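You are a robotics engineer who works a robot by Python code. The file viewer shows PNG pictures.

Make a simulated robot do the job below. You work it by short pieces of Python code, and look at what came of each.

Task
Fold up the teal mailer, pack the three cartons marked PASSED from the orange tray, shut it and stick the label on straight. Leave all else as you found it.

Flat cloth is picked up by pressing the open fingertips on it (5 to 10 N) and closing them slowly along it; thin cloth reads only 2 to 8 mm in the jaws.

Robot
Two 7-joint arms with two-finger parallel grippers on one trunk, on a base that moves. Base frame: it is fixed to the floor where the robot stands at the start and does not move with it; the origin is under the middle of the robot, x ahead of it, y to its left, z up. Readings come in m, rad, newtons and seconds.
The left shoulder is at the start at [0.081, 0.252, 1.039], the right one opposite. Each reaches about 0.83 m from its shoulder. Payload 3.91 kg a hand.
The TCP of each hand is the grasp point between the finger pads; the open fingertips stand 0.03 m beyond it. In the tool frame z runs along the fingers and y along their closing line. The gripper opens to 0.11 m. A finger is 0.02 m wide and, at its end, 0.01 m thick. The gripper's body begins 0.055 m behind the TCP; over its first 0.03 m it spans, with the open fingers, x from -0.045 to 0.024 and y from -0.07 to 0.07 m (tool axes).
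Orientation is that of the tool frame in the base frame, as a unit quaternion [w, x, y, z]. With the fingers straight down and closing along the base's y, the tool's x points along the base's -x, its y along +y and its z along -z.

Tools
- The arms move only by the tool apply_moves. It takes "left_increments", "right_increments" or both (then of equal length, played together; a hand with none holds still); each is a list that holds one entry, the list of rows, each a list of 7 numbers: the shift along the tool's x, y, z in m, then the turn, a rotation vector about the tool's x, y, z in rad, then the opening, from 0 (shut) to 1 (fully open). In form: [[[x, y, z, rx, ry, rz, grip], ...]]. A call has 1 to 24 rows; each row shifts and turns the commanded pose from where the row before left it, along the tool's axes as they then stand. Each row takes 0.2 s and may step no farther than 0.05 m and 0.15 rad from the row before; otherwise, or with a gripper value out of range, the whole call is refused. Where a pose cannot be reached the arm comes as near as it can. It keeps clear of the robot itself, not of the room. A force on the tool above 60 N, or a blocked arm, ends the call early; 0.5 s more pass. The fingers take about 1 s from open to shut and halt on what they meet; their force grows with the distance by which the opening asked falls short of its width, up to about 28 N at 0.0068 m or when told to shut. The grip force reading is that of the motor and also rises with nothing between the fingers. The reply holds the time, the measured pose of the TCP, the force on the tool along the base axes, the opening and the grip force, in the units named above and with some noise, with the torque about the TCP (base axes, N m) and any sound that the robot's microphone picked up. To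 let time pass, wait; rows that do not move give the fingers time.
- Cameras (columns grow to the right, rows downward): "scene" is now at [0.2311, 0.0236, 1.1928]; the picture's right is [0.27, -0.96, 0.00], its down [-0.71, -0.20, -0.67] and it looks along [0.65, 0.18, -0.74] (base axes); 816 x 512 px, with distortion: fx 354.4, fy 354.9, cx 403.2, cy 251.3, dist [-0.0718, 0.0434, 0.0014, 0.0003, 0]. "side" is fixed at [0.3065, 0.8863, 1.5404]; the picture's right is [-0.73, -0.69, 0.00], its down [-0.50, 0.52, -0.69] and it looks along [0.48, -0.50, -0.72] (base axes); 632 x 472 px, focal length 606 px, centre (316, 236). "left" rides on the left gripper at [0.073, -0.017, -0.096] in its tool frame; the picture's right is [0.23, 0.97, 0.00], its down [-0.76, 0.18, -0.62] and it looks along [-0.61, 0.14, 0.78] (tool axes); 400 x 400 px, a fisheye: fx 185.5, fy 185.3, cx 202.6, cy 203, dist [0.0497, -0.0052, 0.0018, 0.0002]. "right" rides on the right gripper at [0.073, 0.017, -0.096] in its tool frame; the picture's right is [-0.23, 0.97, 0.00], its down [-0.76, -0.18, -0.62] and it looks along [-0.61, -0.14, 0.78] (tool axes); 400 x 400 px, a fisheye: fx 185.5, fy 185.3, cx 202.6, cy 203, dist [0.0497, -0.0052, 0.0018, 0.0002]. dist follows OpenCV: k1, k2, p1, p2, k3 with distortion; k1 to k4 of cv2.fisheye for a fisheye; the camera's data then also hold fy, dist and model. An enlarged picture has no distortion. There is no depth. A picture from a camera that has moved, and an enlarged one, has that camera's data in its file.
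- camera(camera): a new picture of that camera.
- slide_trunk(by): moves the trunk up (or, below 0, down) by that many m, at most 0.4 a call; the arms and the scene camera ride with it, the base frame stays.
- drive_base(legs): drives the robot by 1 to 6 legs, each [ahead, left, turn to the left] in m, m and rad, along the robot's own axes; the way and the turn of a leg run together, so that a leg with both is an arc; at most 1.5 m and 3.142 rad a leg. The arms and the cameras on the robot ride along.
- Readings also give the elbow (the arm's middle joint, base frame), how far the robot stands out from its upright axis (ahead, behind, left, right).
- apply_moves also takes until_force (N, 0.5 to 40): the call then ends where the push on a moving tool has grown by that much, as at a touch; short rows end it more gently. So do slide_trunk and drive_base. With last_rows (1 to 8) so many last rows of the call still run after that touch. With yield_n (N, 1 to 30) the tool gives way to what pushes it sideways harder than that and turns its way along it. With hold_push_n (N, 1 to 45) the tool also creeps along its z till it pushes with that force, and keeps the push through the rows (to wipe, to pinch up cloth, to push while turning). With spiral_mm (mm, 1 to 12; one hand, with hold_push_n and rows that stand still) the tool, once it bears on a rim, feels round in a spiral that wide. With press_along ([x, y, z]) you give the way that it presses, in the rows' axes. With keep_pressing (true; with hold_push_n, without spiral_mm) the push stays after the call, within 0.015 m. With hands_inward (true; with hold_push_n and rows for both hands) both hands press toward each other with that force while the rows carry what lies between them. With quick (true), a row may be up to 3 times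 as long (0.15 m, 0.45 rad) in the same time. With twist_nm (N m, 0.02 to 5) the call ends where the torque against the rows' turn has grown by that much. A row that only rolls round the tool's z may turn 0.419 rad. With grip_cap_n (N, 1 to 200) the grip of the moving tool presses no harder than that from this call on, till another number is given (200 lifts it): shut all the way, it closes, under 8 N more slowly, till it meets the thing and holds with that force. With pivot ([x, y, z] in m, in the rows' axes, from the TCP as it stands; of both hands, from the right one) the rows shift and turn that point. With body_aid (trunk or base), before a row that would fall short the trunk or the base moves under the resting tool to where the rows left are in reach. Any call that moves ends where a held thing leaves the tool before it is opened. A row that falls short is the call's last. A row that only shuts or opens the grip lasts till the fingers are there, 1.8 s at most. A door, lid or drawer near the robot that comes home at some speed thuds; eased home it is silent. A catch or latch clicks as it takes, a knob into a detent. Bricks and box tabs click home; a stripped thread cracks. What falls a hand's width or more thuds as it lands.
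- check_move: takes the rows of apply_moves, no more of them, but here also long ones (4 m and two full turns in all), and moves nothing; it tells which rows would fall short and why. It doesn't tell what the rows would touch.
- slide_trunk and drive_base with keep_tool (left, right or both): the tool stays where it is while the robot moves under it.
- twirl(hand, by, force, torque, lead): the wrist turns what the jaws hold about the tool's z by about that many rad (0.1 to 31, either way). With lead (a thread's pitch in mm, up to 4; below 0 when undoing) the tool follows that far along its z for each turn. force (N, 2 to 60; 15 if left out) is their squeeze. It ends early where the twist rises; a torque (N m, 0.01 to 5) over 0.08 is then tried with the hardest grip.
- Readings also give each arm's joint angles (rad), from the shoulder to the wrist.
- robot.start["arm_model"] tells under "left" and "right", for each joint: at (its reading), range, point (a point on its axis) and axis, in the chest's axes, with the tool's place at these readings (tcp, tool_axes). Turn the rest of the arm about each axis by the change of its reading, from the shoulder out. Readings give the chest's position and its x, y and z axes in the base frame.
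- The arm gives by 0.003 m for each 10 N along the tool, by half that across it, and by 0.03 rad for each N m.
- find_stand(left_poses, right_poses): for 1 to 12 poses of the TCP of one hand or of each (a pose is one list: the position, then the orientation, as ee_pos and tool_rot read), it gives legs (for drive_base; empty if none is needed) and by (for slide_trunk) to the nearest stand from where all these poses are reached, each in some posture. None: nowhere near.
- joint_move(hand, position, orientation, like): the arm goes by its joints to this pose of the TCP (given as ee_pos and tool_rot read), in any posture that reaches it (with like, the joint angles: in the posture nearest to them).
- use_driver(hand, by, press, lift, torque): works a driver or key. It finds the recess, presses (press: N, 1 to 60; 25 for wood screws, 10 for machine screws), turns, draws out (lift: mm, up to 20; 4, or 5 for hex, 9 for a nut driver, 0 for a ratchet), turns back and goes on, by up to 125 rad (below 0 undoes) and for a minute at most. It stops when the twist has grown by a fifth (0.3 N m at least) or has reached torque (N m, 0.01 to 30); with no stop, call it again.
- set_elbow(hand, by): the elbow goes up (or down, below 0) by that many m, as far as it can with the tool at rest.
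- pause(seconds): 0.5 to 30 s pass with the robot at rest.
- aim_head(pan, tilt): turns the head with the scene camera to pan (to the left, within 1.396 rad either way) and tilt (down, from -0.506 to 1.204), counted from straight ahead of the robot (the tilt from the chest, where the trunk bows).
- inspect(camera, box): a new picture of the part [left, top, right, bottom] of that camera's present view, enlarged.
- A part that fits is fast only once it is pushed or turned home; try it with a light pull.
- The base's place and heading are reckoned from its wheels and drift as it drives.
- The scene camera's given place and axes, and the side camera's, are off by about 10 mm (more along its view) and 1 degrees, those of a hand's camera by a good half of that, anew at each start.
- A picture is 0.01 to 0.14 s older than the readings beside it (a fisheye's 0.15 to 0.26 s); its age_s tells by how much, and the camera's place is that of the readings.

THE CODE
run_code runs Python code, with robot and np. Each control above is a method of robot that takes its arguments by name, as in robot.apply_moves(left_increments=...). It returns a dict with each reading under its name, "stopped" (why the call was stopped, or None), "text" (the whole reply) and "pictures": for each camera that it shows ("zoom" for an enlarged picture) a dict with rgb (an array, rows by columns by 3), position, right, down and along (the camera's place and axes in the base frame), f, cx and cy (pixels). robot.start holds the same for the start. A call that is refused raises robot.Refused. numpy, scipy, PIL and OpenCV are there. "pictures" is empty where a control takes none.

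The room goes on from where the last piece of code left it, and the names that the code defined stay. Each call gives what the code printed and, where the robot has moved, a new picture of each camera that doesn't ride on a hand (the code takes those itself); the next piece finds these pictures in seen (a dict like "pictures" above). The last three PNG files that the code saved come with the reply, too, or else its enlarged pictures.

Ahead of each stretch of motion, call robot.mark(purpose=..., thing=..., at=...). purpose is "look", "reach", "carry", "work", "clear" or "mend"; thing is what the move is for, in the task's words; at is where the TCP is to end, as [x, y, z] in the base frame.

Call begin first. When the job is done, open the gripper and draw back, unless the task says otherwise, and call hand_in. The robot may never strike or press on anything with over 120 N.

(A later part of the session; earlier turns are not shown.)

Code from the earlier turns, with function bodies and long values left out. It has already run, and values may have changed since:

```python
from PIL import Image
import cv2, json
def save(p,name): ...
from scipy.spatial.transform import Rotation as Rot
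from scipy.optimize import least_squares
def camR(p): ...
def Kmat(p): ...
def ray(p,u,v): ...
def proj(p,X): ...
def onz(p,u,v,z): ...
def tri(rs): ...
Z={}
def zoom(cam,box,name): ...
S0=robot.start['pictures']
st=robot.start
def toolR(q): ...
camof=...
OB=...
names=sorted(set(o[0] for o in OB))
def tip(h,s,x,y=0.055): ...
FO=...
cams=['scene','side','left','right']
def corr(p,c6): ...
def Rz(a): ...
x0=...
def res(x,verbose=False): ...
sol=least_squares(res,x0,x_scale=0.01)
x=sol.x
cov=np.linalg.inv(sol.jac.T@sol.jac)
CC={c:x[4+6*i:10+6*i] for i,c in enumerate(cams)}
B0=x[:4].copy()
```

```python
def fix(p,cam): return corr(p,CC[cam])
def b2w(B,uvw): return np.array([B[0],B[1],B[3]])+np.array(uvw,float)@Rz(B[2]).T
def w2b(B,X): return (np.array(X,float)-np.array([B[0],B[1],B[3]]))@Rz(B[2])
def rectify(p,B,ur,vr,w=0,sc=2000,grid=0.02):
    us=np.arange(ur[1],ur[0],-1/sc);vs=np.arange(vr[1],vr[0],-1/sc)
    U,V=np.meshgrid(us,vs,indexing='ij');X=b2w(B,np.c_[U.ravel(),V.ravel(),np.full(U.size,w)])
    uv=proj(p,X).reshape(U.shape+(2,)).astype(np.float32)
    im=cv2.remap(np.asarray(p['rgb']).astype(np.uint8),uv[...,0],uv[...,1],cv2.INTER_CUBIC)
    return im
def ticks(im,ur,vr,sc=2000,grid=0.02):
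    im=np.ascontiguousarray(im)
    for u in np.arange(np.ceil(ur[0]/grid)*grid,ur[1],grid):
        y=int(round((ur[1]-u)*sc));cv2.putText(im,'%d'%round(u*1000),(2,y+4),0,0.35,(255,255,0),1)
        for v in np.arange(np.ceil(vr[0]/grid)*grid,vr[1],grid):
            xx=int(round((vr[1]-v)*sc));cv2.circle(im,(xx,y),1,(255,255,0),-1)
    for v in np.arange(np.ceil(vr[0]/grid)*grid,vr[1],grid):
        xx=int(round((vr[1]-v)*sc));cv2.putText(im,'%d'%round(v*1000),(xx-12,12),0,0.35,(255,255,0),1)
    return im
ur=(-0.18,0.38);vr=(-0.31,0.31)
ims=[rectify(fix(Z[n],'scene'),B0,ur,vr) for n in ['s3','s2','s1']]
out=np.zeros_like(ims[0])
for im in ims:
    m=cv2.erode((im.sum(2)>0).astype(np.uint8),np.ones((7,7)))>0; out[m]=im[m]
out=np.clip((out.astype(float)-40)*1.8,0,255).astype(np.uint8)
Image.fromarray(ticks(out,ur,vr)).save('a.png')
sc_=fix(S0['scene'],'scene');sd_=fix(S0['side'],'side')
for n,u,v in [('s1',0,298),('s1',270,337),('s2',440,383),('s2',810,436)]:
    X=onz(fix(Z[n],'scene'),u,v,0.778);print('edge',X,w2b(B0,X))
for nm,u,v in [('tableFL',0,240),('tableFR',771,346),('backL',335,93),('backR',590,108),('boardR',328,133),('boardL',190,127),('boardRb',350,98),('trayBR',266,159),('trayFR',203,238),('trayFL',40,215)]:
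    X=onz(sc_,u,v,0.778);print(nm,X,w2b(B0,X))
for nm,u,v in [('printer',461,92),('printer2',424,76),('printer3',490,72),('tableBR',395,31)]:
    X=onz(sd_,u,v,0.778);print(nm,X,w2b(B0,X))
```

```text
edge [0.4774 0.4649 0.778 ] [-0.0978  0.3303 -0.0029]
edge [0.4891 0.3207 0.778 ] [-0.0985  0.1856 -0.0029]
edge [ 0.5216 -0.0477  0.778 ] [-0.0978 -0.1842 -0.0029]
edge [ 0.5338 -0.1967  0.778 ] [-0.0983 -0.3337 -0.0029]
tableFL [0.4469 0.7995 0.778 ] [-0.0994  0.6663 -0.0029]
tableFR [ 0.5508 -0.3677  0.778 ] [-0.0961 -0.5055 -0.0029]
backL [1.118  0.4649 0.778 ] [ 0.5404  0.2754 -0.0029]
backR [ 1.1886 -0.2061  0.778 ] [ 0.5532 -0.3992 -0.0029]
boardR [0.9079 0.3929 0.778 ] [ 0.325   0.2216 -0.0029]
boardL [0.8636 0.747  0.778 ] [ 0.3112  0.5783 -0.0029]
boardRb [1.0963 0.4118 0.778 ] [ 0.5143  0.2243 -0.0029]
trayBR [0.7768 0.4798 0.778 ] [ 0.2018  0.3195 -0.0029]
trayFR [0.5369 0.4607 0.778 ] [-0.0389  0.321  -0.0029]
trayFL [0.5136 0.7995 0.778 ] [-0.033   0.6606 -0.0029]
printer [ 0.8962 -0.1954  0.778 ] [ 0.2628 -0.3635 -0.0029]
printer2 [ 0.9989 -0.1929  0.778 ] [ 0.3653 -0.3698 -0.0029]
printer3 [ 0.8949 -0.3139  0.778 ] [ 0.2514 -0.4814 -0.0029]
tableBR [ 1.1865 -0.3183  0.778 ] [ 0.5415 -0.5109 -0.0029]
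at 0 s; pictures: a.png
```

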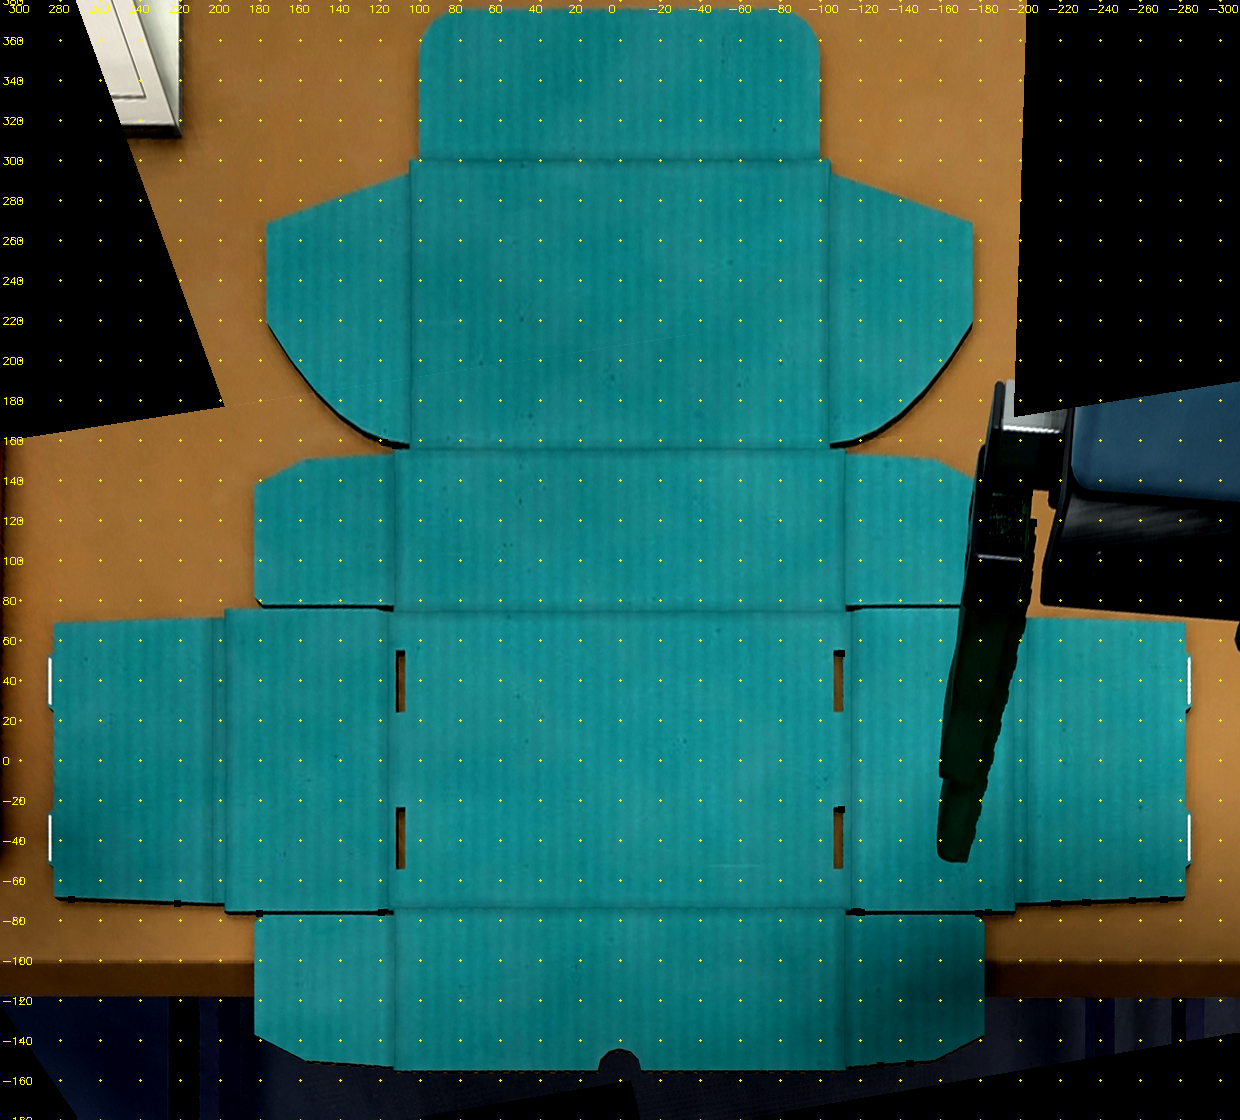

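```python
AM=robot.start['arm_model']
def fk(h,q,chest):
    m=AM[h];R=np.eye(3);t=np.zeros(3);pts=[];axs=[]
    for i in range(7):
        p=R@np.array(m['point'][i])+t;a=R@np.array(m['axis'][i]);a/=np.linalg.norm(a);pts.append(p);axs.append(a)
        Ri=Rot.from_rotvec(a*(q[i]-m['at'][i])).as_matrix();R=Ri@R;t=Ri@(t-p)+p
    cp,cR=chest
    return cR@(R@np.array(m['tcp'])+t)+cp, cR@R@np.array(m['tool_axes']).T, np.array(pts)@cR.T+cp, np.array(axs)@cR.T
def chest_of(s): return np.array(s['chest position']),np.array(s['chest axes']).T
ch0=chest_of(st)
for h in ['left','right']:
    p,R,pts,_=fk(h,st[h+'_joint angles'],ch0);print(p,st[h+'_ee_pos']);print(R);print(pts)
def chest_at(x,y,a,dz=0):
    b=np.array(st['robot x, y, heading']);Rr=Rz(a-b[2]);return Rr@(ch0[0]-[b[0],b[1],0])+[x,y,dz],Rr@ch0[1]
def ik(h,p,R,q0,chest,it=60,center=0.03):
    rg=np.array(AM[h]['range']);q=np.array(q0,float);mid=rg.mean(1);half=(rg[:,1]-rg[:,0])/2
    for k in range(it):
        pp,RR,pts,axs=fk(h,q,chest);e=np.r_[p-pp,0.3*Rot.from_matrix(R@RR.T).as_rotvec()]
        J=np.vstack([np.cross(axs,pp-pts).T,0.3*axs.T]);Ji=J.T@np.linalg.inv(J@J.T+1e-4*np.eye(6))
        g=-center*((q-mid)/half)**5*5 if k<it-10 else np.zeros(7)
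        dq=Ji@e+(np.eye(7)-Ji@J)@g;dq*=min(1,0.3/max(abs(dq).max(),1e-9));q=np.clip(q+dq,rg[:,0],rg[:,1])
    pp,RR,pts,axs=fk(h,q,chest)
    return q,np.linalg.norm(p-pp)+0.3*Rot.from_matrix(R@RR.T).magnitude(),np.minimum(q-rg[:,0],rg[:,1]-q).min(),pts[3]
def Ryz(y,z):
    z=np.array(z,float);z/=np.linalg.norm(z);y=np.array(y,float);y=y-z*(y@z);y/=np.linalg.norm(y);return np.array([np.cross(y,z),y,z]).T
def Rxz(x,z):
    z=np.array(z,float);z/=np.linalg.norm(z);x=np.array(x,float);x=x-z*(x@z);x/=np.linalg.norm(x);return np.array([x,np.cross(z,x),z]).T
D=np.deg2rad
def RA(axis,deg): return Rot.from_rotvec(np.array(axis,float)*D(deg)).as_matrix()
def W(B,mm,Rb): return b2w(B,np.array(mm,float)/1000),Rz(B[2])@Rb
def about(pose,pt,axis,deg):
    Q=RA(axis,deg);return np.array(pt,float)+Q@(np.array(pose[0],float)-pt),Q@pose[1]
chS=chest_at(0.124,0.103,0.086)
rng=np.random.default_rng(0)
def sols(h,pose,chest,B,n=10):
    out=[];rg=np.array(AM[h]['range']);p,R=W(B,*pose)
    for i in range(n):
        q,e,m,el=ik(h,p,R,rng.uniform(rg[:,0]*0.8,rg[:,1]*0.8),chest,it=90)
        if e<0.002 and not any(abs(q-o[0]).max()<0.5 for o in out): out.append((q,m,el))
    return out
for sy in (-1,1):
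  for psi in (30,):
    g=([-135,-70,-1.5],Ryz([0,0,sy],[np.cos(D(psi)),np.sin(D(psi)),0]))
    print('sy',sy,'psi',psi)
    for q,m,el in sols('right',g,chS,B0):
        print(' start',q.round(2),round(m,2),w2b(B0,el).round(2))
        for a in (30,60,90,120):
            q,e,m,el=ik('right',*W(B0,*about(g,[-74,0,-1.5],[0,1,0],a)),q,chS)
            print('   ',a,q.round(2),round(e,4),round(m,2),w2b(B0,el).round(2))
```

```text
[0.4666 0.372  1.0093] [0.4669, 0.374, 1.0092]
[[-1.      0.0005  0.0012]
 [ 0.0005  1.     -0.0021]
 [-0.0012 -0.0021 -1.    ]]
[[0.0803 0.1806 1.0376]
 [0.0803 0.2506 1.0376]
 [0.1061 0.334  1.086 ]
 [0.1946 0.5187 1.2011]
 [0.2917 0.4865 1.2105]
 [0.4664 0.3725 1.1993]
 [0.4665 0.3723 1.1443]]
[ 0.4547 -0.0716  0.9552] [0.4554, -0.0703, 0.9574]
[[-1.0001 -0.0016  0.0006]
 [-0.0015  1.      0.0009]
 [-0.0006  0.0008 -1.0001]]
[[ 0.0803 -0.1834  1.0376]
 [ 0.0803 -0.2534  1.0376]
 [ 0.1731 -0.2887  1.0269]
 [ 0.4005 -0.346   1.0141]
 [ 0.4381 -0.2602  1.0564]
 [ 0.4546 -0.0718  1.1452]
 [ 0.4547 -0.0717  1.0902]]
sy -1 psi 30
 start [-0.01  0.22 -0.48  2.38  0.04 -0.19 -1.71] 0.13 [-0.57 -0.31 -0.03]
    30 [ 0.3   0.26 -0.58  2.51 -0.02 -1.15 -1.22] 0.0969 0.0 [-0.47 -0.32 -0.06]
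    60 [ 1.22  0.62 -0.91  2.51  0.68 -1.55 -0.3 ] 0.0239 0.0 [-0.22 -0.43  0.04]
    90 [ 1.7   0.71 -1.16  2.2   1.44 -1.33 -0.19] 0.0 0.32 [-0.16 -0.45  0.15]
    120 [ 1.77  0.6  -1.25  1.74  1.95 -1.45 -0.34] 0.0 0.56 [-0.13 -0.42  0.16]
 start [-0.13 -0.07 -0.32  2.38 -2.16  0.38  0.35] 0.13 [-0.6  -0.22 -0.01]
    30 [ 0.04 -0.26 -0.37  2.51 -2.86  1.19  1.27] 0.1144 0.0 [-0.55 -0.16 -0.03]
    60 [ 1.01  0.44 -0.7   2.51 -2.52  1.71  2.63] 0.0234 0.0 [-0.26 -0.38 -0.01]
    90 [ 1.53  0.63 -0.96  2.2  -1.77  1.49  2.93] 0.0 0.07 [-0.17 -0.43  0.1 ]
    120 [ 2.09  0.63 -1.66  1.74 -0.95  1.21  2.66] 0.0 0.34 [-0.12 -0.43  0.23]
 start [ 0.16  0.46 -0.68  2.38 -0.94 -0.35 -0.61] 0.13 [-0.51 -0.39 -0.03]
    30 [ 0.56  0.54 -0.82  2.51 -0.13 -1.18 -0.8 ] 0.0963 0.0 [-0.39 -0.41 -0.04]
    60 [ 1.32  0.67 -1.01  2.51  0.7  -1.48 -0.22] 0.0243 0.0 [-0.21 -0.44  0.06]
    90 [ 1.72  0.72 -1.19  2.2   1.44 -1.31 -0.18] 0.0 0.32 [-0.16 -0.45  0.15]
    120 [ 1.78  0.6  -1.25  1.74  1.95 -1.45 -0.34] 0.0 0.56 [-0.13 -0.42  0.16]
sy 1 psi 30
 start [ 0.04  0.31 -0.55  2.38 -0.48 -0.22  2.  ] 0.13 [-0.55 -0.34 -0.03]
    30 [ 0.26  0.18 -0.54  2.51  0.01 -1.15  1.82] 0.0969 0.0 [-0.49 -0.3  -0.06]
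    60 [ 0.89  0.28 -0.57  2.51  0.54 -1.82  2.45] 0.0225 0.0 [-0.29 -0.33 -0.05]
    90 [ 1.46  0.59 -0.88  2.2   1.34 -1.56  2.91] 0.0 0.09 [-0.17 -0.42  0.09]
    120 [ 1.94  0.63 -1.47  1.74  2.07 -1.32  2.73] 0.0 0.27 [-0.12 -0.43  0.2 ]
 start [ 1.41  0.72 -2.03  2.38 -1.12 -1.37 -3.  ] 0.0 [-0.22 -0.46  0.06]
    30 [ 2.    0.62 -2.2   2.51 -0.28 -1.47 -2.68] 0.0906 0.0 [-0.13 -0.43  0.19]
    60 [ 2.36  0.71 -2.05  2.51  0.61 -0.95 -2.66] 0.027 0.0 [-0.14 -0.45  0.3 ]
    90 [ 2.04  0.77 -1.54  2.2   1.55 -1.06 -3.  ] 0.0904 0.0 [-0.15 -0.46  0.23]
    120 [ 1.42  0.39 -0.73  1.74  1.64 -1.85 -3.  ] 0.1181 0.0 [-0.16 -0.36  0.06]
 start [-0.08  0.07 -0.39  2.38  0.72 -0.26  0.68] 0.13 [-0.59 -0.27 -0.02]
    30 [ 0.21  0.11 -0.51  2.51  0.04 -1.15  1.73] 0.0969 0.0 [-0.5  -0.28 -0.06]
    60 [ 0.88  0.28 -0.57  2.51  0.54 -1.83  2.45] 0.0224 0.0 [-0.29 -0.33 -0.05]
    90 [ 1.46  0.59 -0.88  2.2   1.34 -1.56  2.91] 0.0 0.09 [-0.17 -0.42  0.09]
    120 [ 1.94  0.63 -1.47  1.74  2.07 -1.32  2.73] 0.0 0.27 [-0.12 -0.43  0.2 ]
 start [ 0.42  0.67 -0.98  2.38  1.99  0.63 -0.26] 0.13 [-0.43 -0.44 -0.02]
    30 [ 1.01  0.75 -1.25  2.51  2.86  1.26 -0.34] 0.0968 0.0 [-0.29 -0.46  0.02]
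    60 [ 0.57 -0.4  -0.2   2.51  2.86  2.01 -1.74] 0.177 0.0 [-0.38 -0.12 -0.05]
    90 [ 1.1  -0.4   0.05  2.33  2.86  2.01 -1.64] 0.4385 0.0 [-0.23 -0.13  0.  ]
    120 [ 1.64 -0.4   0.8   2.3   0.98  2.01 -2.56] 0.7629 0.0 [-0.12 -0.15  0.12]
at 0 s; pictures: none, as the robot has not moved
```

```python
for psi in (20,35):
    g=([-135,-65,-1.5],Ryz([0,0,-1],[np.cos(D(psi)),np.sin(D(psi)),0]))
    pre=(np.array(g[0])-70*g[1][:,2],g[1])
    for q0 in ([0.2,0.4,-0.6,2.0,0.0,-0.3,-1.5],[0.8,0.6,-1.0,2.0,0.5,-0.6,-1.5]):
        q,e,m,el=ik('right',*W(B0,*pre),q0,ch0);print('psi',psi,'pre',q.round(2),round(e,4),round(m,2),w2b(B0,el).round(2));qp=q.copy()
        for a in (0,30,60,90,120):
            q,e,m,el=ik('right',*W(B0,*about(g,[-74,0,-1.5],[0,1,0],a)),q,ch0)
            print('   ',a,q.round(2),round(e,4),round(m,2),w2b(B0,el).round(2))
        qs=np.array(st['right_joint angles'])
        print([ (w2b(B0,fk('right',qs+(qp-qs)*t,ch0)[0])*1000).round().tolist() for t in np.linspace(0,1,7)])
```

```text
psi 20 pre [ 0.23 -0.08 -0.69  2.11 -0.7  -0.31 -1.18] 0.0 0.33 [-0.65 -0.3  -0.06]
    0 [ 0.6   0.02 -0.84  1.92 -0.9  -0.53 -0.73] 0.0 0.42 [-0.53 -0.34 -0.08]
    30 [ 1.02  0.08 -0.99  2.07 -0.18 -1.32 -0.76] 0.0 0.44 [-0.4  -0.37 -0.04]
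    60 [ 1.66  0.2  -1.21  1.88  0.72 -1.48 -0.3 ] 0.0 0.53 [-0.26 -0.41  0.11]
    90 [ 1.97  0.13 -1.37  1.39  1.5  -1.39 -0.44] 0.0 0.53 [-0.23 -0.39  0.2 ]
    120 [ 2.03 -0.32 -1.27  0.27  1.78 -1.8  -0.93] 0.0 0.09 [-0.24 -0.25  0.23]
[[-166.0, -202.0, 174.0], [-233.0, -97.0, 122.0], [-289.0, -22.0, 138.0], [-292.0, 8.0, 180.0], [-246.0, -5.0, 188.0], [-196.0, -45.0, 124.0], [-201.0, -89.0, -2.0]]
psi 20 pre [ 0.29 -0.   -0.75  2.11 -0.86 -0.39 -0.96] 0.0 0.4 [-0.63 -0.32 -0.07]
    0 [ 0.65  0.07 -0.9   1.92 -0.93 -0.59 -0.63] 0.0 0.47 [-0.51 -0.35 -0.07]
    30 [ 1.03  0.09 -1.    2.07 -0.17 -1.32 -0.74] 0.0 0.44 [-0.4  -0.37 -0.04]
    60 [ 1.67  0.2  -1.21  1.88  0.73 -1.48 -0.3 ] 0.0 0.53 [-0.26 -0.41  0.11]
    90 [ 1.97  0.13 -1.37  1.39  1.5  -1.39 -0.44] 0.0 0.53 [-0.23 -0.39  0.2 ]
    120 [ 2.03 -0.31 -1.27  0.27  1.78 -1.8  -0.93] 0.0 0.09 [-0.24 -0.25  0.23]
[[-166.0, -202.0, 174.0], [-225.0, -99.0, 119.0], [-276.0, -23.0, 128.0], [-281.0, 11.0, 163.0], [-242.0, 1.0, 171.0], [-197.0, -39.0, 114.0], [-201.0, -89.0, -2.0]]
psi 35 pre [ 0.45  0.22 -0.72  2.15 -0.16 -0.34 -1.35] 0.0 0.36 [-0.58 -0.4  -0.07]
    0 [ 0.66  0.13 -0.8   1.95 -0.27 -0.36 -1.17] 0.0 0.53 [-0.51 -0.38 -0.07]
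    30 [ 1.02  0.2  -0.92  2.09  0.13 -1.06 -0.86] 0.0 0.43 [-0.4  -0.41 -0.04]
    60 [ 1.5   0.27 -1.06  1.91  0.79 -1.27 -0.5 ] 0.0 0.6 [-0.29 -0.44  0.07]
    90 [ 1.8   0.22 -1.19  1.47  1.48 -1.28 -0.52] 0.0 0.62 [-0.25 -0.42  0.15]
    120 [ 1.9  -0.05 -1.19  0.73  1.89 -1.6  -0.74] 0.0 0.35 [-0.23 -0.33  0.18]
[[-166.0, -202.0, 174.0], [-236.0, -113.0, 133.0], [-286.0, -55.0, 157.0], [-281.0, -37.0, 198.0], [-230.0, -52.0, 197.0], [-182.0, -81.0, 124.0], [-192.0, -105.0, -1.0]]
psi 35 pre [ 0.47  0.24 -0.75  2.15 -0.23 -0.34 -1.25] 0.0 0.36 [-0.58 -0.41 -0.07]
    0 [ 0.68  0.15 -0.82  1.95 -0.32 -0.37 -1.1 ] 0.0 0.55 [-0.51 -0.38 -0.07]
    30 [ 1.04  0.21 -0.94  2.09  0.13 -1.06 -0.84] 0.0 0.43 [-0.4  -0.41 -0.03]
    60 [ 1.51  0.27 -1.06  1.91  0.79 -1.26 -0.49] 0.0 0.6 [-0.29 -0.44  0.07]
    90 [ 1.8   0.22 -1.19  1.47  1.48 -1.28 -0.52] 0.0 0.62 [-0.25 -0.42  0.15]
    120 [ 1.9  -0.05 -1.19  0.73  1.89 -1.6  -0.74] 0.0 0.35 [-0.23 -0.33  0.18]
[[-166.0, -202.0, 174.0], [-233.0, -115.0, 132.0], [-282.0, -55.0, 152.0], [-279.0, -35.0, 190.0], [-231.0, -48.0, 189.0], [-185.0, -78.0, 120.0], [-192.0, -105.0, -2.0]]
at 0 s; pictures: none, as the robot has not moved
```

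```python
from scipy.spatial.transform import Slerp
from scipy.interpolate import PchipInterpolator
ST=dict(robot.start)
def meas(h): return np.array(ST[h+'_ee_pos']),toolR(ST[h+'_tool_rot'])
CMD={h:meas(h) for h in('left','right')};GR={'left':1.0,'right':1.0}
B=B0.copy()
def q4(R): x=Rot.from_matrix(R).as_quat();return [float(x[3]),float(x[0]),float(x[1]),float(x[2])]
def bp(h,src=None):
    p,R=(src or meas(h));return w2b(B,p)*1000,Rz(B[2]).T@R
def show(r,hs=('left','right')):
    print('t',r['t'],'stopped:',r['stopped'])
    for h in hs:
        p,R=bp(h);Q=Rz(B[2]).T
        print(' ',h,'uvw',p.round(1),'z',R[:,2].round(2),'y',R[:,1].round(2),'F',(Q@r[h+'_force']).round(2),'M',(Q@r[h+'_moment']).round(3),'w',r[h+'_gripper_width'],'gf',r[h+'_finger_force'],'q',np.round(r[h+'_joint angles'],2))
    ex=[l for l in r['text'].split('\n') if not l.startswith(('t:','left_','right_','trunk travel','robot x','stands out','chest ','head pan'))]
    if ex: print('  >>',' | '.join(ex))
def upd(r,sync=(),hs=('left','right'),quiet=False):
    for k,v in r.items():
        if k!='pictures': ST[k]=v
    for h in sync: CMD[h]=meas(h)
    if not quiet: show(r,hs)
    return r
def mark(purpose,thing,mm): robot.mark(purpose=purpose,thing=thing,at=[float(a) for a in b2w(B,np.array(mm,float)/1000)])
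def jm(h,pose,like=None):
    p,R=W(B,*pose);kw={} if like is None else {'like':[float(a) for a in like]}
    r=robot.joint_move(hand=h,position=[float(a) for a in p],orientation=q4(R),**kw);return upd(r,(h,),(h,))
def dense(start,g0,wps):
    # waypoints: (mm, R, grip) in the box frame; smooth curve through them
    P=[start[0]];Rs=[start[1]];G=[g0]
    for w in wps:
        p,R=W(B,w[0],w[1]);P.append(p);Rs.append(R);G.append(w[2] if len(w)>2 and w[2] is not None else G[-1])
    P=np.array(P);ds=[max(np.linalg.norm(P[i+1]-P[i])/0.05,Rot.from_matrix(Rs[i+1]@Rs[i].T).magnitude()/0.15,abs(G[i+1]-G[i])/0.25,1e-3) for i in range(len(P)-1)]
    s=np.r_[0,np.cumsum(ds)];return s,PchipInterpolator(s,P),Slerp(s,Rot.from_matrix(np.array(Rs))),np.array(G)
def sample(start,g0,wps,n=None,speed=0.8,ease=True):
    s,fp,fr,G=dense(start,g0,wps)
    if n is None: n=int(np.ceil(s[-1]/speed*(1.18 if ease else 1)))+(1 if ease else 0)
    n=max(n,1);wt=np.ones(n)
    if ease and n>=4: wt[0]=0.55;wt[-1]=0.35;wt[-2]=0.75
    t=np.minimum(np.cumsum(wt)/wt.sum()*s[-1],s[-1])
    return [(fp(a),fr(a).as_matrix(),float(np.interp(a,s,G))) for a in t]
def torows(start,seq):
    p,R=start;rows=[]
    for pp,RR,g in seq:
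        rows.append([float(a) for a in np.r_[R.T@(pp-p),Rot.from_matrix(R.T@RR).as_rotvec(),np.clip(g,0,1)]]);p,R=pp,RR
    return rows
def plan(left=None,right=None,n=None,speed=0.8,ease=True,still=0,use=()):
    H={h:w for h,w in(('left',left),('right',right)) if w is not None}
    S={h:(meas(h) if h in use else CMD[h]) for h in H}
    if n is None: n=max(len(sample(S[h],GR[h],H[h],None,speed,ease)) for h in H)
    while True:
        SQ={h:sample(S[h],GR[h],H[h],n,speed,ease) for h in H}
        for h in H: SQ[h]+= [SQ[h][-1]]*still
        RW={h:torows(S[h],SQ[h]) for h in H}
        if all(np.linalg.norm(r[:3])<0.0498 and np.linalg.norm(r[3:6])<0.149 for h in H for r in RW[h]): return SQ,RW
        n+=1
def go(left=None,right=None,n=None,speed=0.8,ease=True,still=0,use=(),quiet=False,**kw):
    SQ,RW=plan(left,right,n,speed,ease,still,use);N=len(next(iter(RW.values())));k=int(np.ceil(N/24));m=int(np.ceil(N/k))
    for i in range(0,N,m):
        r=robot.apply_moves(**{h+'_increments':[RW[h][i:i+m]] for h in RW},**kw);upd(r,quiet=True)
        for h in RW:
            e=SQ[h][min(i+m,N)-1];CMD[h]=(e[0],e[1]);GR[h]=e[2]
        if r['stopped']:
            for h in RW: CMD[h]=meas(h)
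            break
    if not quiet: print('rows',N,end=' ');show(r,tuple(RW))
    return r
def chk(left=None,right=None,n=None):
    SQ,RW=plan(left,right,n)
    N=len(next(iter(RW.values())))
    if N>24:
        idx=np.unique(np.linspace(0,N-1,24).round().astype(int));RW={h:torows(CMD[h],[SQ[h][i] for i in idx]) for h in RW}
    print(robot.check_move(**{h+'_increments':[RW[h]] for h in RW})['text'])
def cur(h): return bp(h,CMD[h])
def handpic(h,name=None,size=800):
    p=robot.camera(camera=h)['pictures'][h];Z[name or h]=p
    Image.fromarray(np.asarray(p['rgb']).astype(np.uint8)).resize((size,size),Image.LANCZOS).save((name or h)+'.png');return p
psi=35
gF=(np.array([-136,-62,-1.0]),Ryz([0,0,-1],[np.cos(D(psi)),np.sin(D(psi)),0]))
pre=(gF[0]-75*gF[1][:,2],gF[1])
mark('reach','front wall of the teal mailer',gF[0])
r=jm('right',pre,[0.47,0.24,-0.75,2.15,-0.23,-0.34,-1.25])
handpic('right')
```

```text
t 5.1 stopped: None
  right uvw [-197.1 -106.    -0. ] z [ 0.82  0.57 -0.  ] y [-0.  0. -1.] F [-0.07  0.41 -0.5 ] M [ 0.01  -0.001 -0.02 ] w 0.1102 gf 0.1 q [ 1.44  0.55 -1.81  2.16 -0.92 -1.05  0.13]
at 6 s; pictures: scene, side, right.png
```

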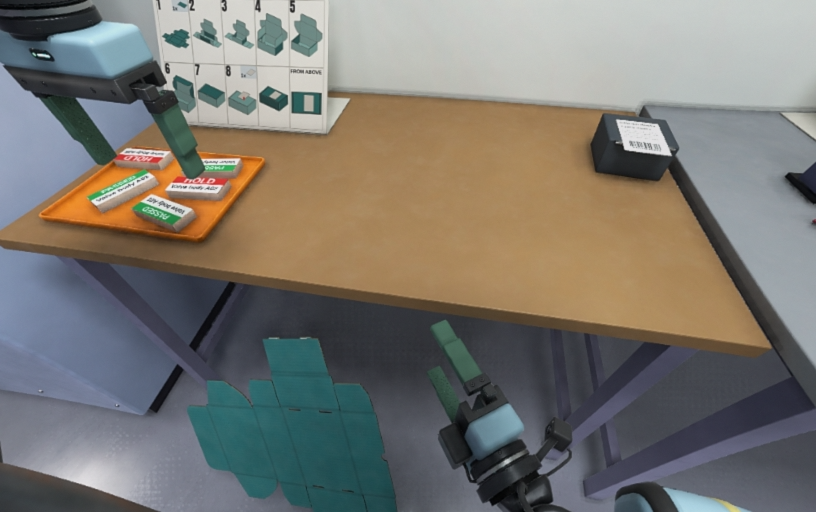

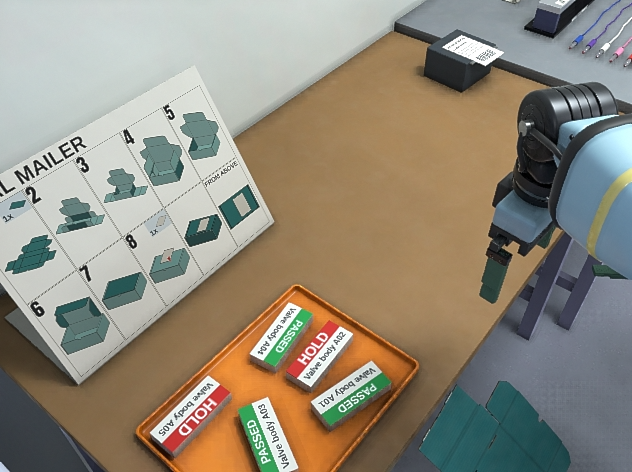

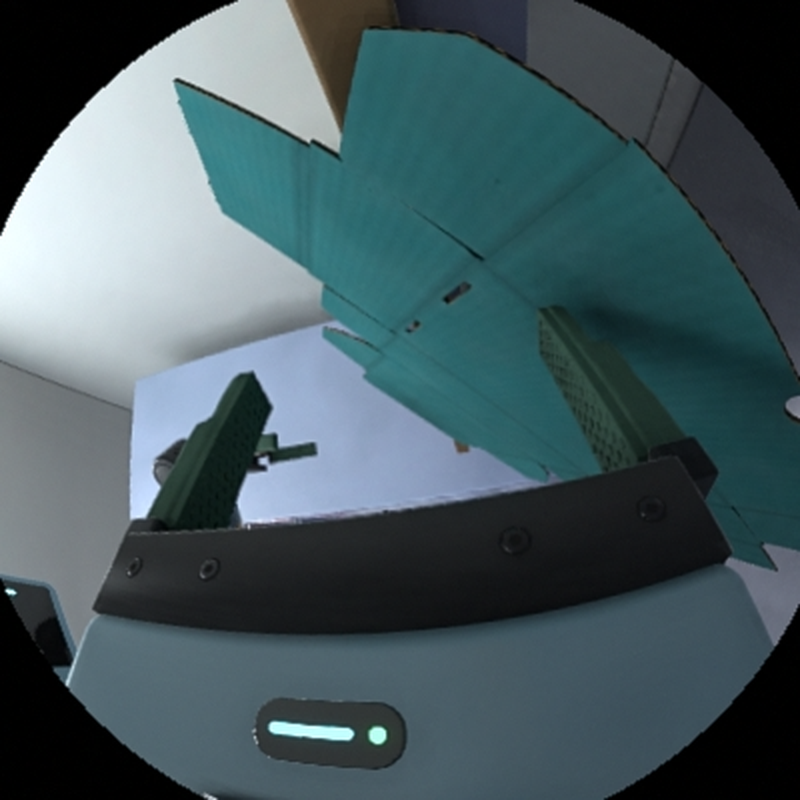

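```python
print(r['text'])
sc=fix(robot.camera(camera='scene')['pictures']['scene'],'scene');sd=fix(robot.camera(camera='side')['pictures']['side'],'side')
for nm,u,v in [('tabL',264,339),('tabR',318,338),('tuck1',188,407),('tuck2',210,468),('ear',366,390),('fw',396,505)]:
    print(nm,onz(sc,u,v,0.003))
zoom('scene',[160,320,460,512],'a');zoom('side',[400,340,600,472],'b');handpic('left')
```

```text
t: 5.1
left_ee_pos: [0.4669, 0.3741, 1.0091]
left_tool_rot: [0.0, 0.0, 1.0, 0.0]
left_force: [0.1, -0.4, 1.0]
left_moment: [0.05, -0.02, 0.03]
left_gripper_width: 0.11
left_finger_force: 0.0
left_joint angles: [0.094, 2.152, 0.658, 1.84, 2.08, -1.515, 0.578]
left_elbow: [0.1938, 0.52, 1.2024]
right_ee_pos: [0.4159, 0.0217, 0.7809]
right_tool_rot: [-0.641, 0.641, -0.3, 0.299]
right_force: [-0.1, 0.4, -0.5]
right_moment: [0.01, 0.0, -0.02]
right_gripper_width: 0.1102
right_finger_force: 0.1
right_joint angles: [1.445, 0.548, -1.813, 2.161, -0.92, -1.052, 0.133]
right_elbow: [0.3021, -0.402, 0.8374]
trunk travel left (down, up): [-0.3, 0.214]
robot x, y, heading: [0.0053, 0.0028, -0.001]
stands out: [0.518, 0.316, 0.6, 0.468]
chest position: [0.0636, -0.0013, 1.049]
chest axes: [[0.8329, 0.0, -0.5534], [0.0, 1.0, 0.0], [0.5534, 0.0, 0.8329]]
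head pan, tilt: [0.269, 0.834]
tabL [0.7114 0.7177 0.003 ]
tabR [0.7698 0.5202 0.003 ]
tuck1 [0.4171 0.8375 0.003 ]
tuck2 [0.2841 0.6551 0.003 ]
ear [0.6313 0.2807 0.003 ]
fw [0.3461 0.0932 0.003 ]
at 6 s; pictures: a.png, b.png, left.png
```

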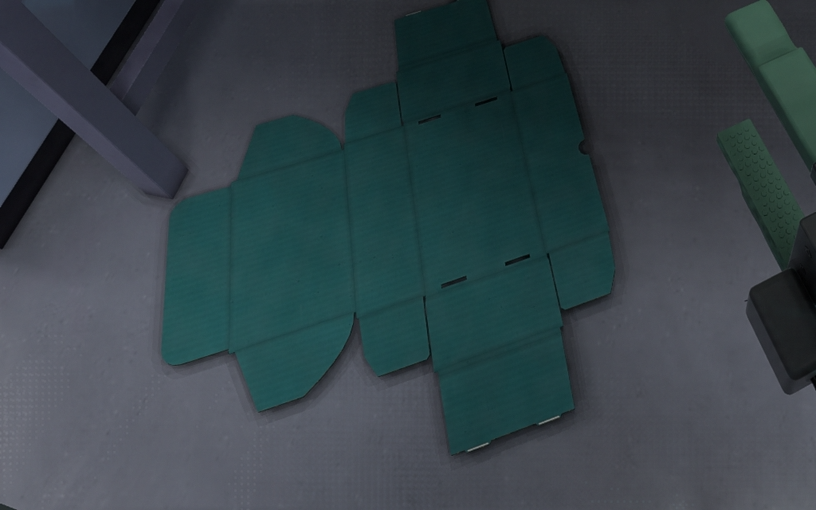

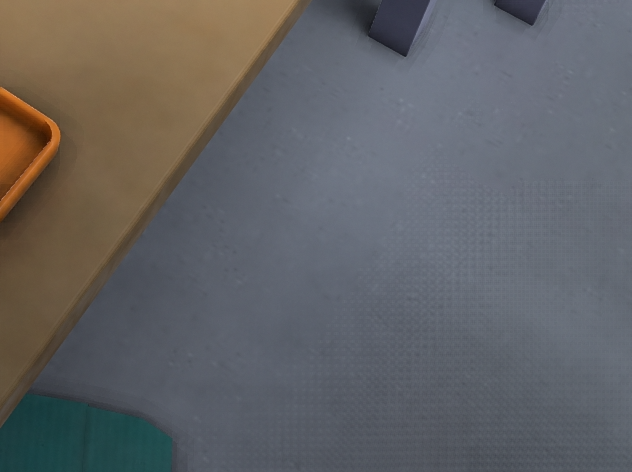

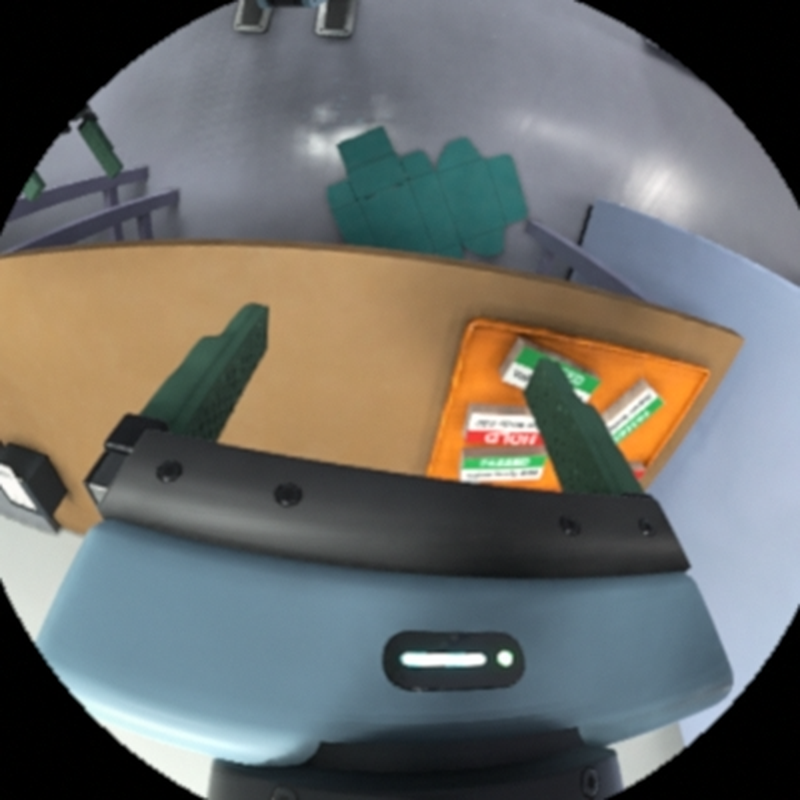

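```python
qs=np.array(st['right_joint angles']);qe=np.array(ST['right_joint angles'])
for t in np.linspace(0,1,11):
    p,R,_,_=fk('right',qs+(qe-qs)*t,ch0)
    print(round(t,1),[(w2b(B0,p+R@[0,s*0.06,0.03])*1000).round().tolist() for s in(1,-1)])
Z['fl']=Z['a'];pf=fix(Z['fl'],'scene')
# features (u,v in mm, if the inside faces up)
F=[((68,283),(450,454)),((-68,283),(574,408)),((-155,0),(589,146)),((39,109.3),(454,281.5)),((-39,109.3),(517,260)),((39,-109.3),(429.5,119)),((-39,-109.3),(486,101.5)),((268,176.5),(260,411)),((218,176.3),(305,396)),((157,105.5),(355,313)),((157,-105.5),(343,148)),((68,-283),(395,19)),((300,105),(229,351))]
def fitpose(obs,B_,free=(0,1,2)):
    def f(x):
        Bq=np.array(B_,float);Bq[list(free)]=x
        return np.concatenate([proj(p,b2w(Bq,np.array(list(m)+[0]*(3-len(m)))/1000))[0]-uv for p,m,uv in obs])
    s=least_squares(f,np.array(B_,float)[list(free)],x_scale=0.01);Bq=np.array(B_,float);Bq[list(free)]=s.x;return Bq,s.fun.reshape(-1,2)
BF,e=fitpose([(pf,m,uv) for m,uv in F],[0.49,0.4,1.85,0.003],(0,1,2,3));print(BF,e.round(1).tolist())
BF,e=fitpose([(pf,m,uv) for m,uv in F],[0.49,0.4,1.85,0.003]);print(BF,abs(e).max())
for m in [(-155,0),(-155,113),(-140,182),(0,286),(376,0),(240,176)]: print(m,b2w(BF,np.array([m[0],m[1],0])/1000))
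for nm,u,v in [('leg FL',220,391),('cab',152,412),('legR',548,460),('legR2',590,497)]: print(nm,onz(sc,u,v,0))
Rd=Ryz([0,1,0],[0,0,-1])
for h in ['left','right']:
    X=b2w(BF,[-0.11,0,0.03]);pose=[float(a) for a in X]+q4(Rz(BF[2]+np.pi/2*(1 if h=='right' else -1))@Rd)
    print(h,robot.find_stand(**{h+'_poses':[pose]})['text'])
out=rectify(pf,BF,ur,vr);Image.fromarray(ticks(np.clip(out*2.2,0,255).astype(np.uint8),ur,vr)).save('a.png')
```

```text
0.0 [[-161.0, -142.0, 144.0], [-171.0, -262.0, 144.0]]
0.1 [[-171.0, -87.0, 121.0], [-201.0, -201.0, 95.0]]
0.2 [[-183.0, -41.0, 109.0], [-238.0, -139.0, 66.0]]
0.3 [[-191.0, -7.0, 103.0], [-273.0, -82.0, 58.0]]
0.4 [[-193.0, 15.0, 100.0], [-298.0, -33.0, 68.0]]
0.5 [[-189.0, 25.0, 93.0], [-307.0, 3.0, 89.0]]
0.6 [[-180.0, 23.0, 80.0], [-296.0, 22.0, 112.0]]
0.7 [[-170.0, 10.0, 57.0], [-268.0, 23.0, 125.0]]
0.8 [[-163.0, -14.0, 24.0], [-231.0, 5.0, 121.0]]
0.9 [[-163.0, -47.0, -17.0], [-196.0, -34.0, 98.0]]
1.0 [[-174.0, -89.0, -62.0], [-174.0, -89.0, 58.0]]
[0.5987 0.39   2.1431 0.0012] [[2.7, 0.7], [0.4, 2.1], [-2.7, 3.7], [0.2, 0.1], [0.3, 0.8], [-0.3, -1.0], [-0.5, -0.1], [-0.2, -0.5], [0.7, -1.4], [0.1, -2.1], [-1.4, -1.6], [-1.6, -1.4], [1.1, 0.6]]
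[0.5983 0.3894 2.1432 0.003 ] 3.4407975944255043
(-155, 0) [0.6823 0.2592 0.003 ]
(-155, 113) [0.5873 0.1979 0.003 ]
(-140, 182) [0.5212 0.1732 0.003 ]
(0, 286) [0.3579 0.2345 0.003 ]
(376, 0) [0.3947 0.7055 0.003 ]
(240, 176) [0.3204 0.4959 0.003 ]
leg FL [0.4938 0.7661 0.    ]
cab [0.3715 0.9469 0.    ]
legR [ 0.5702 -0.3146  0.    ]
legR2 [ 0.5054 -0.4284  0.    ]
left legs: [[0.15, 0.225, 0.0], [0.0, 0.0, -1.047]]
by: -0.3
right legs: [[0.15, 0.225, 0.0], [0.0, 0.0, 1.047]]
by: -0.3
at 6 s; pictures: scene, side, a.png
```

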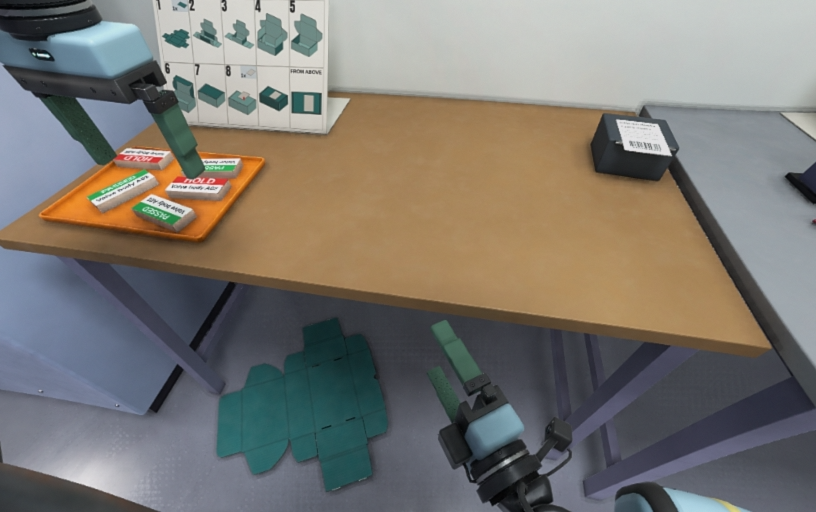

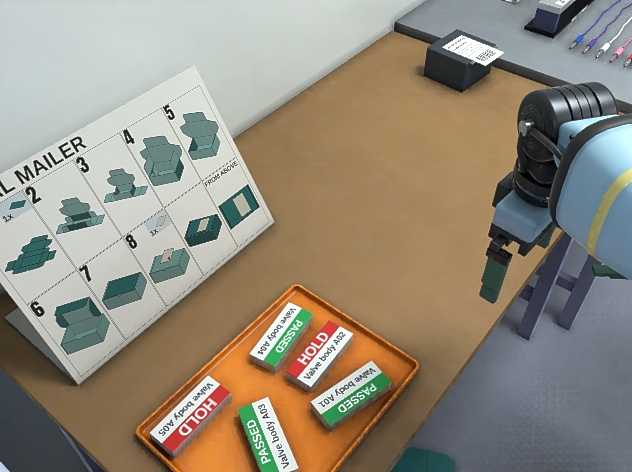

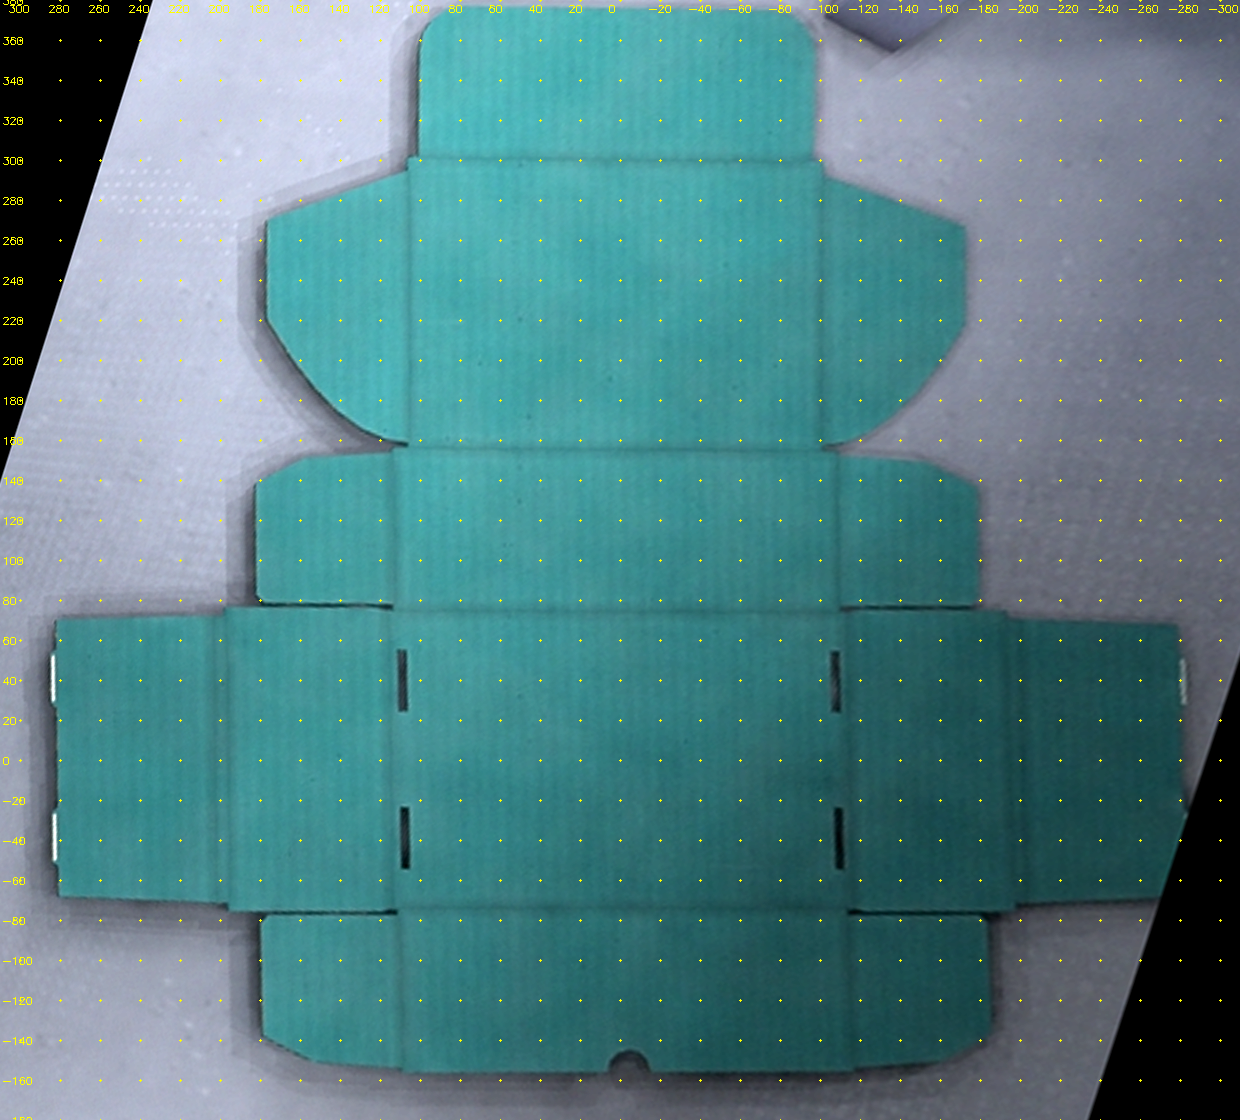

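```python
zoom('scene',[290,315,420,450],'a');zoom('scene',[290,400,400,500],'b');zoom('scene',[205,345,325,485],'c')
print(Z['a']['f'],Z['b']['f'],Z['c']['f'])
```

```text
1301.9 1726.4 1241.9
at 6 s; pictures: a.png, b.png, c.png
```

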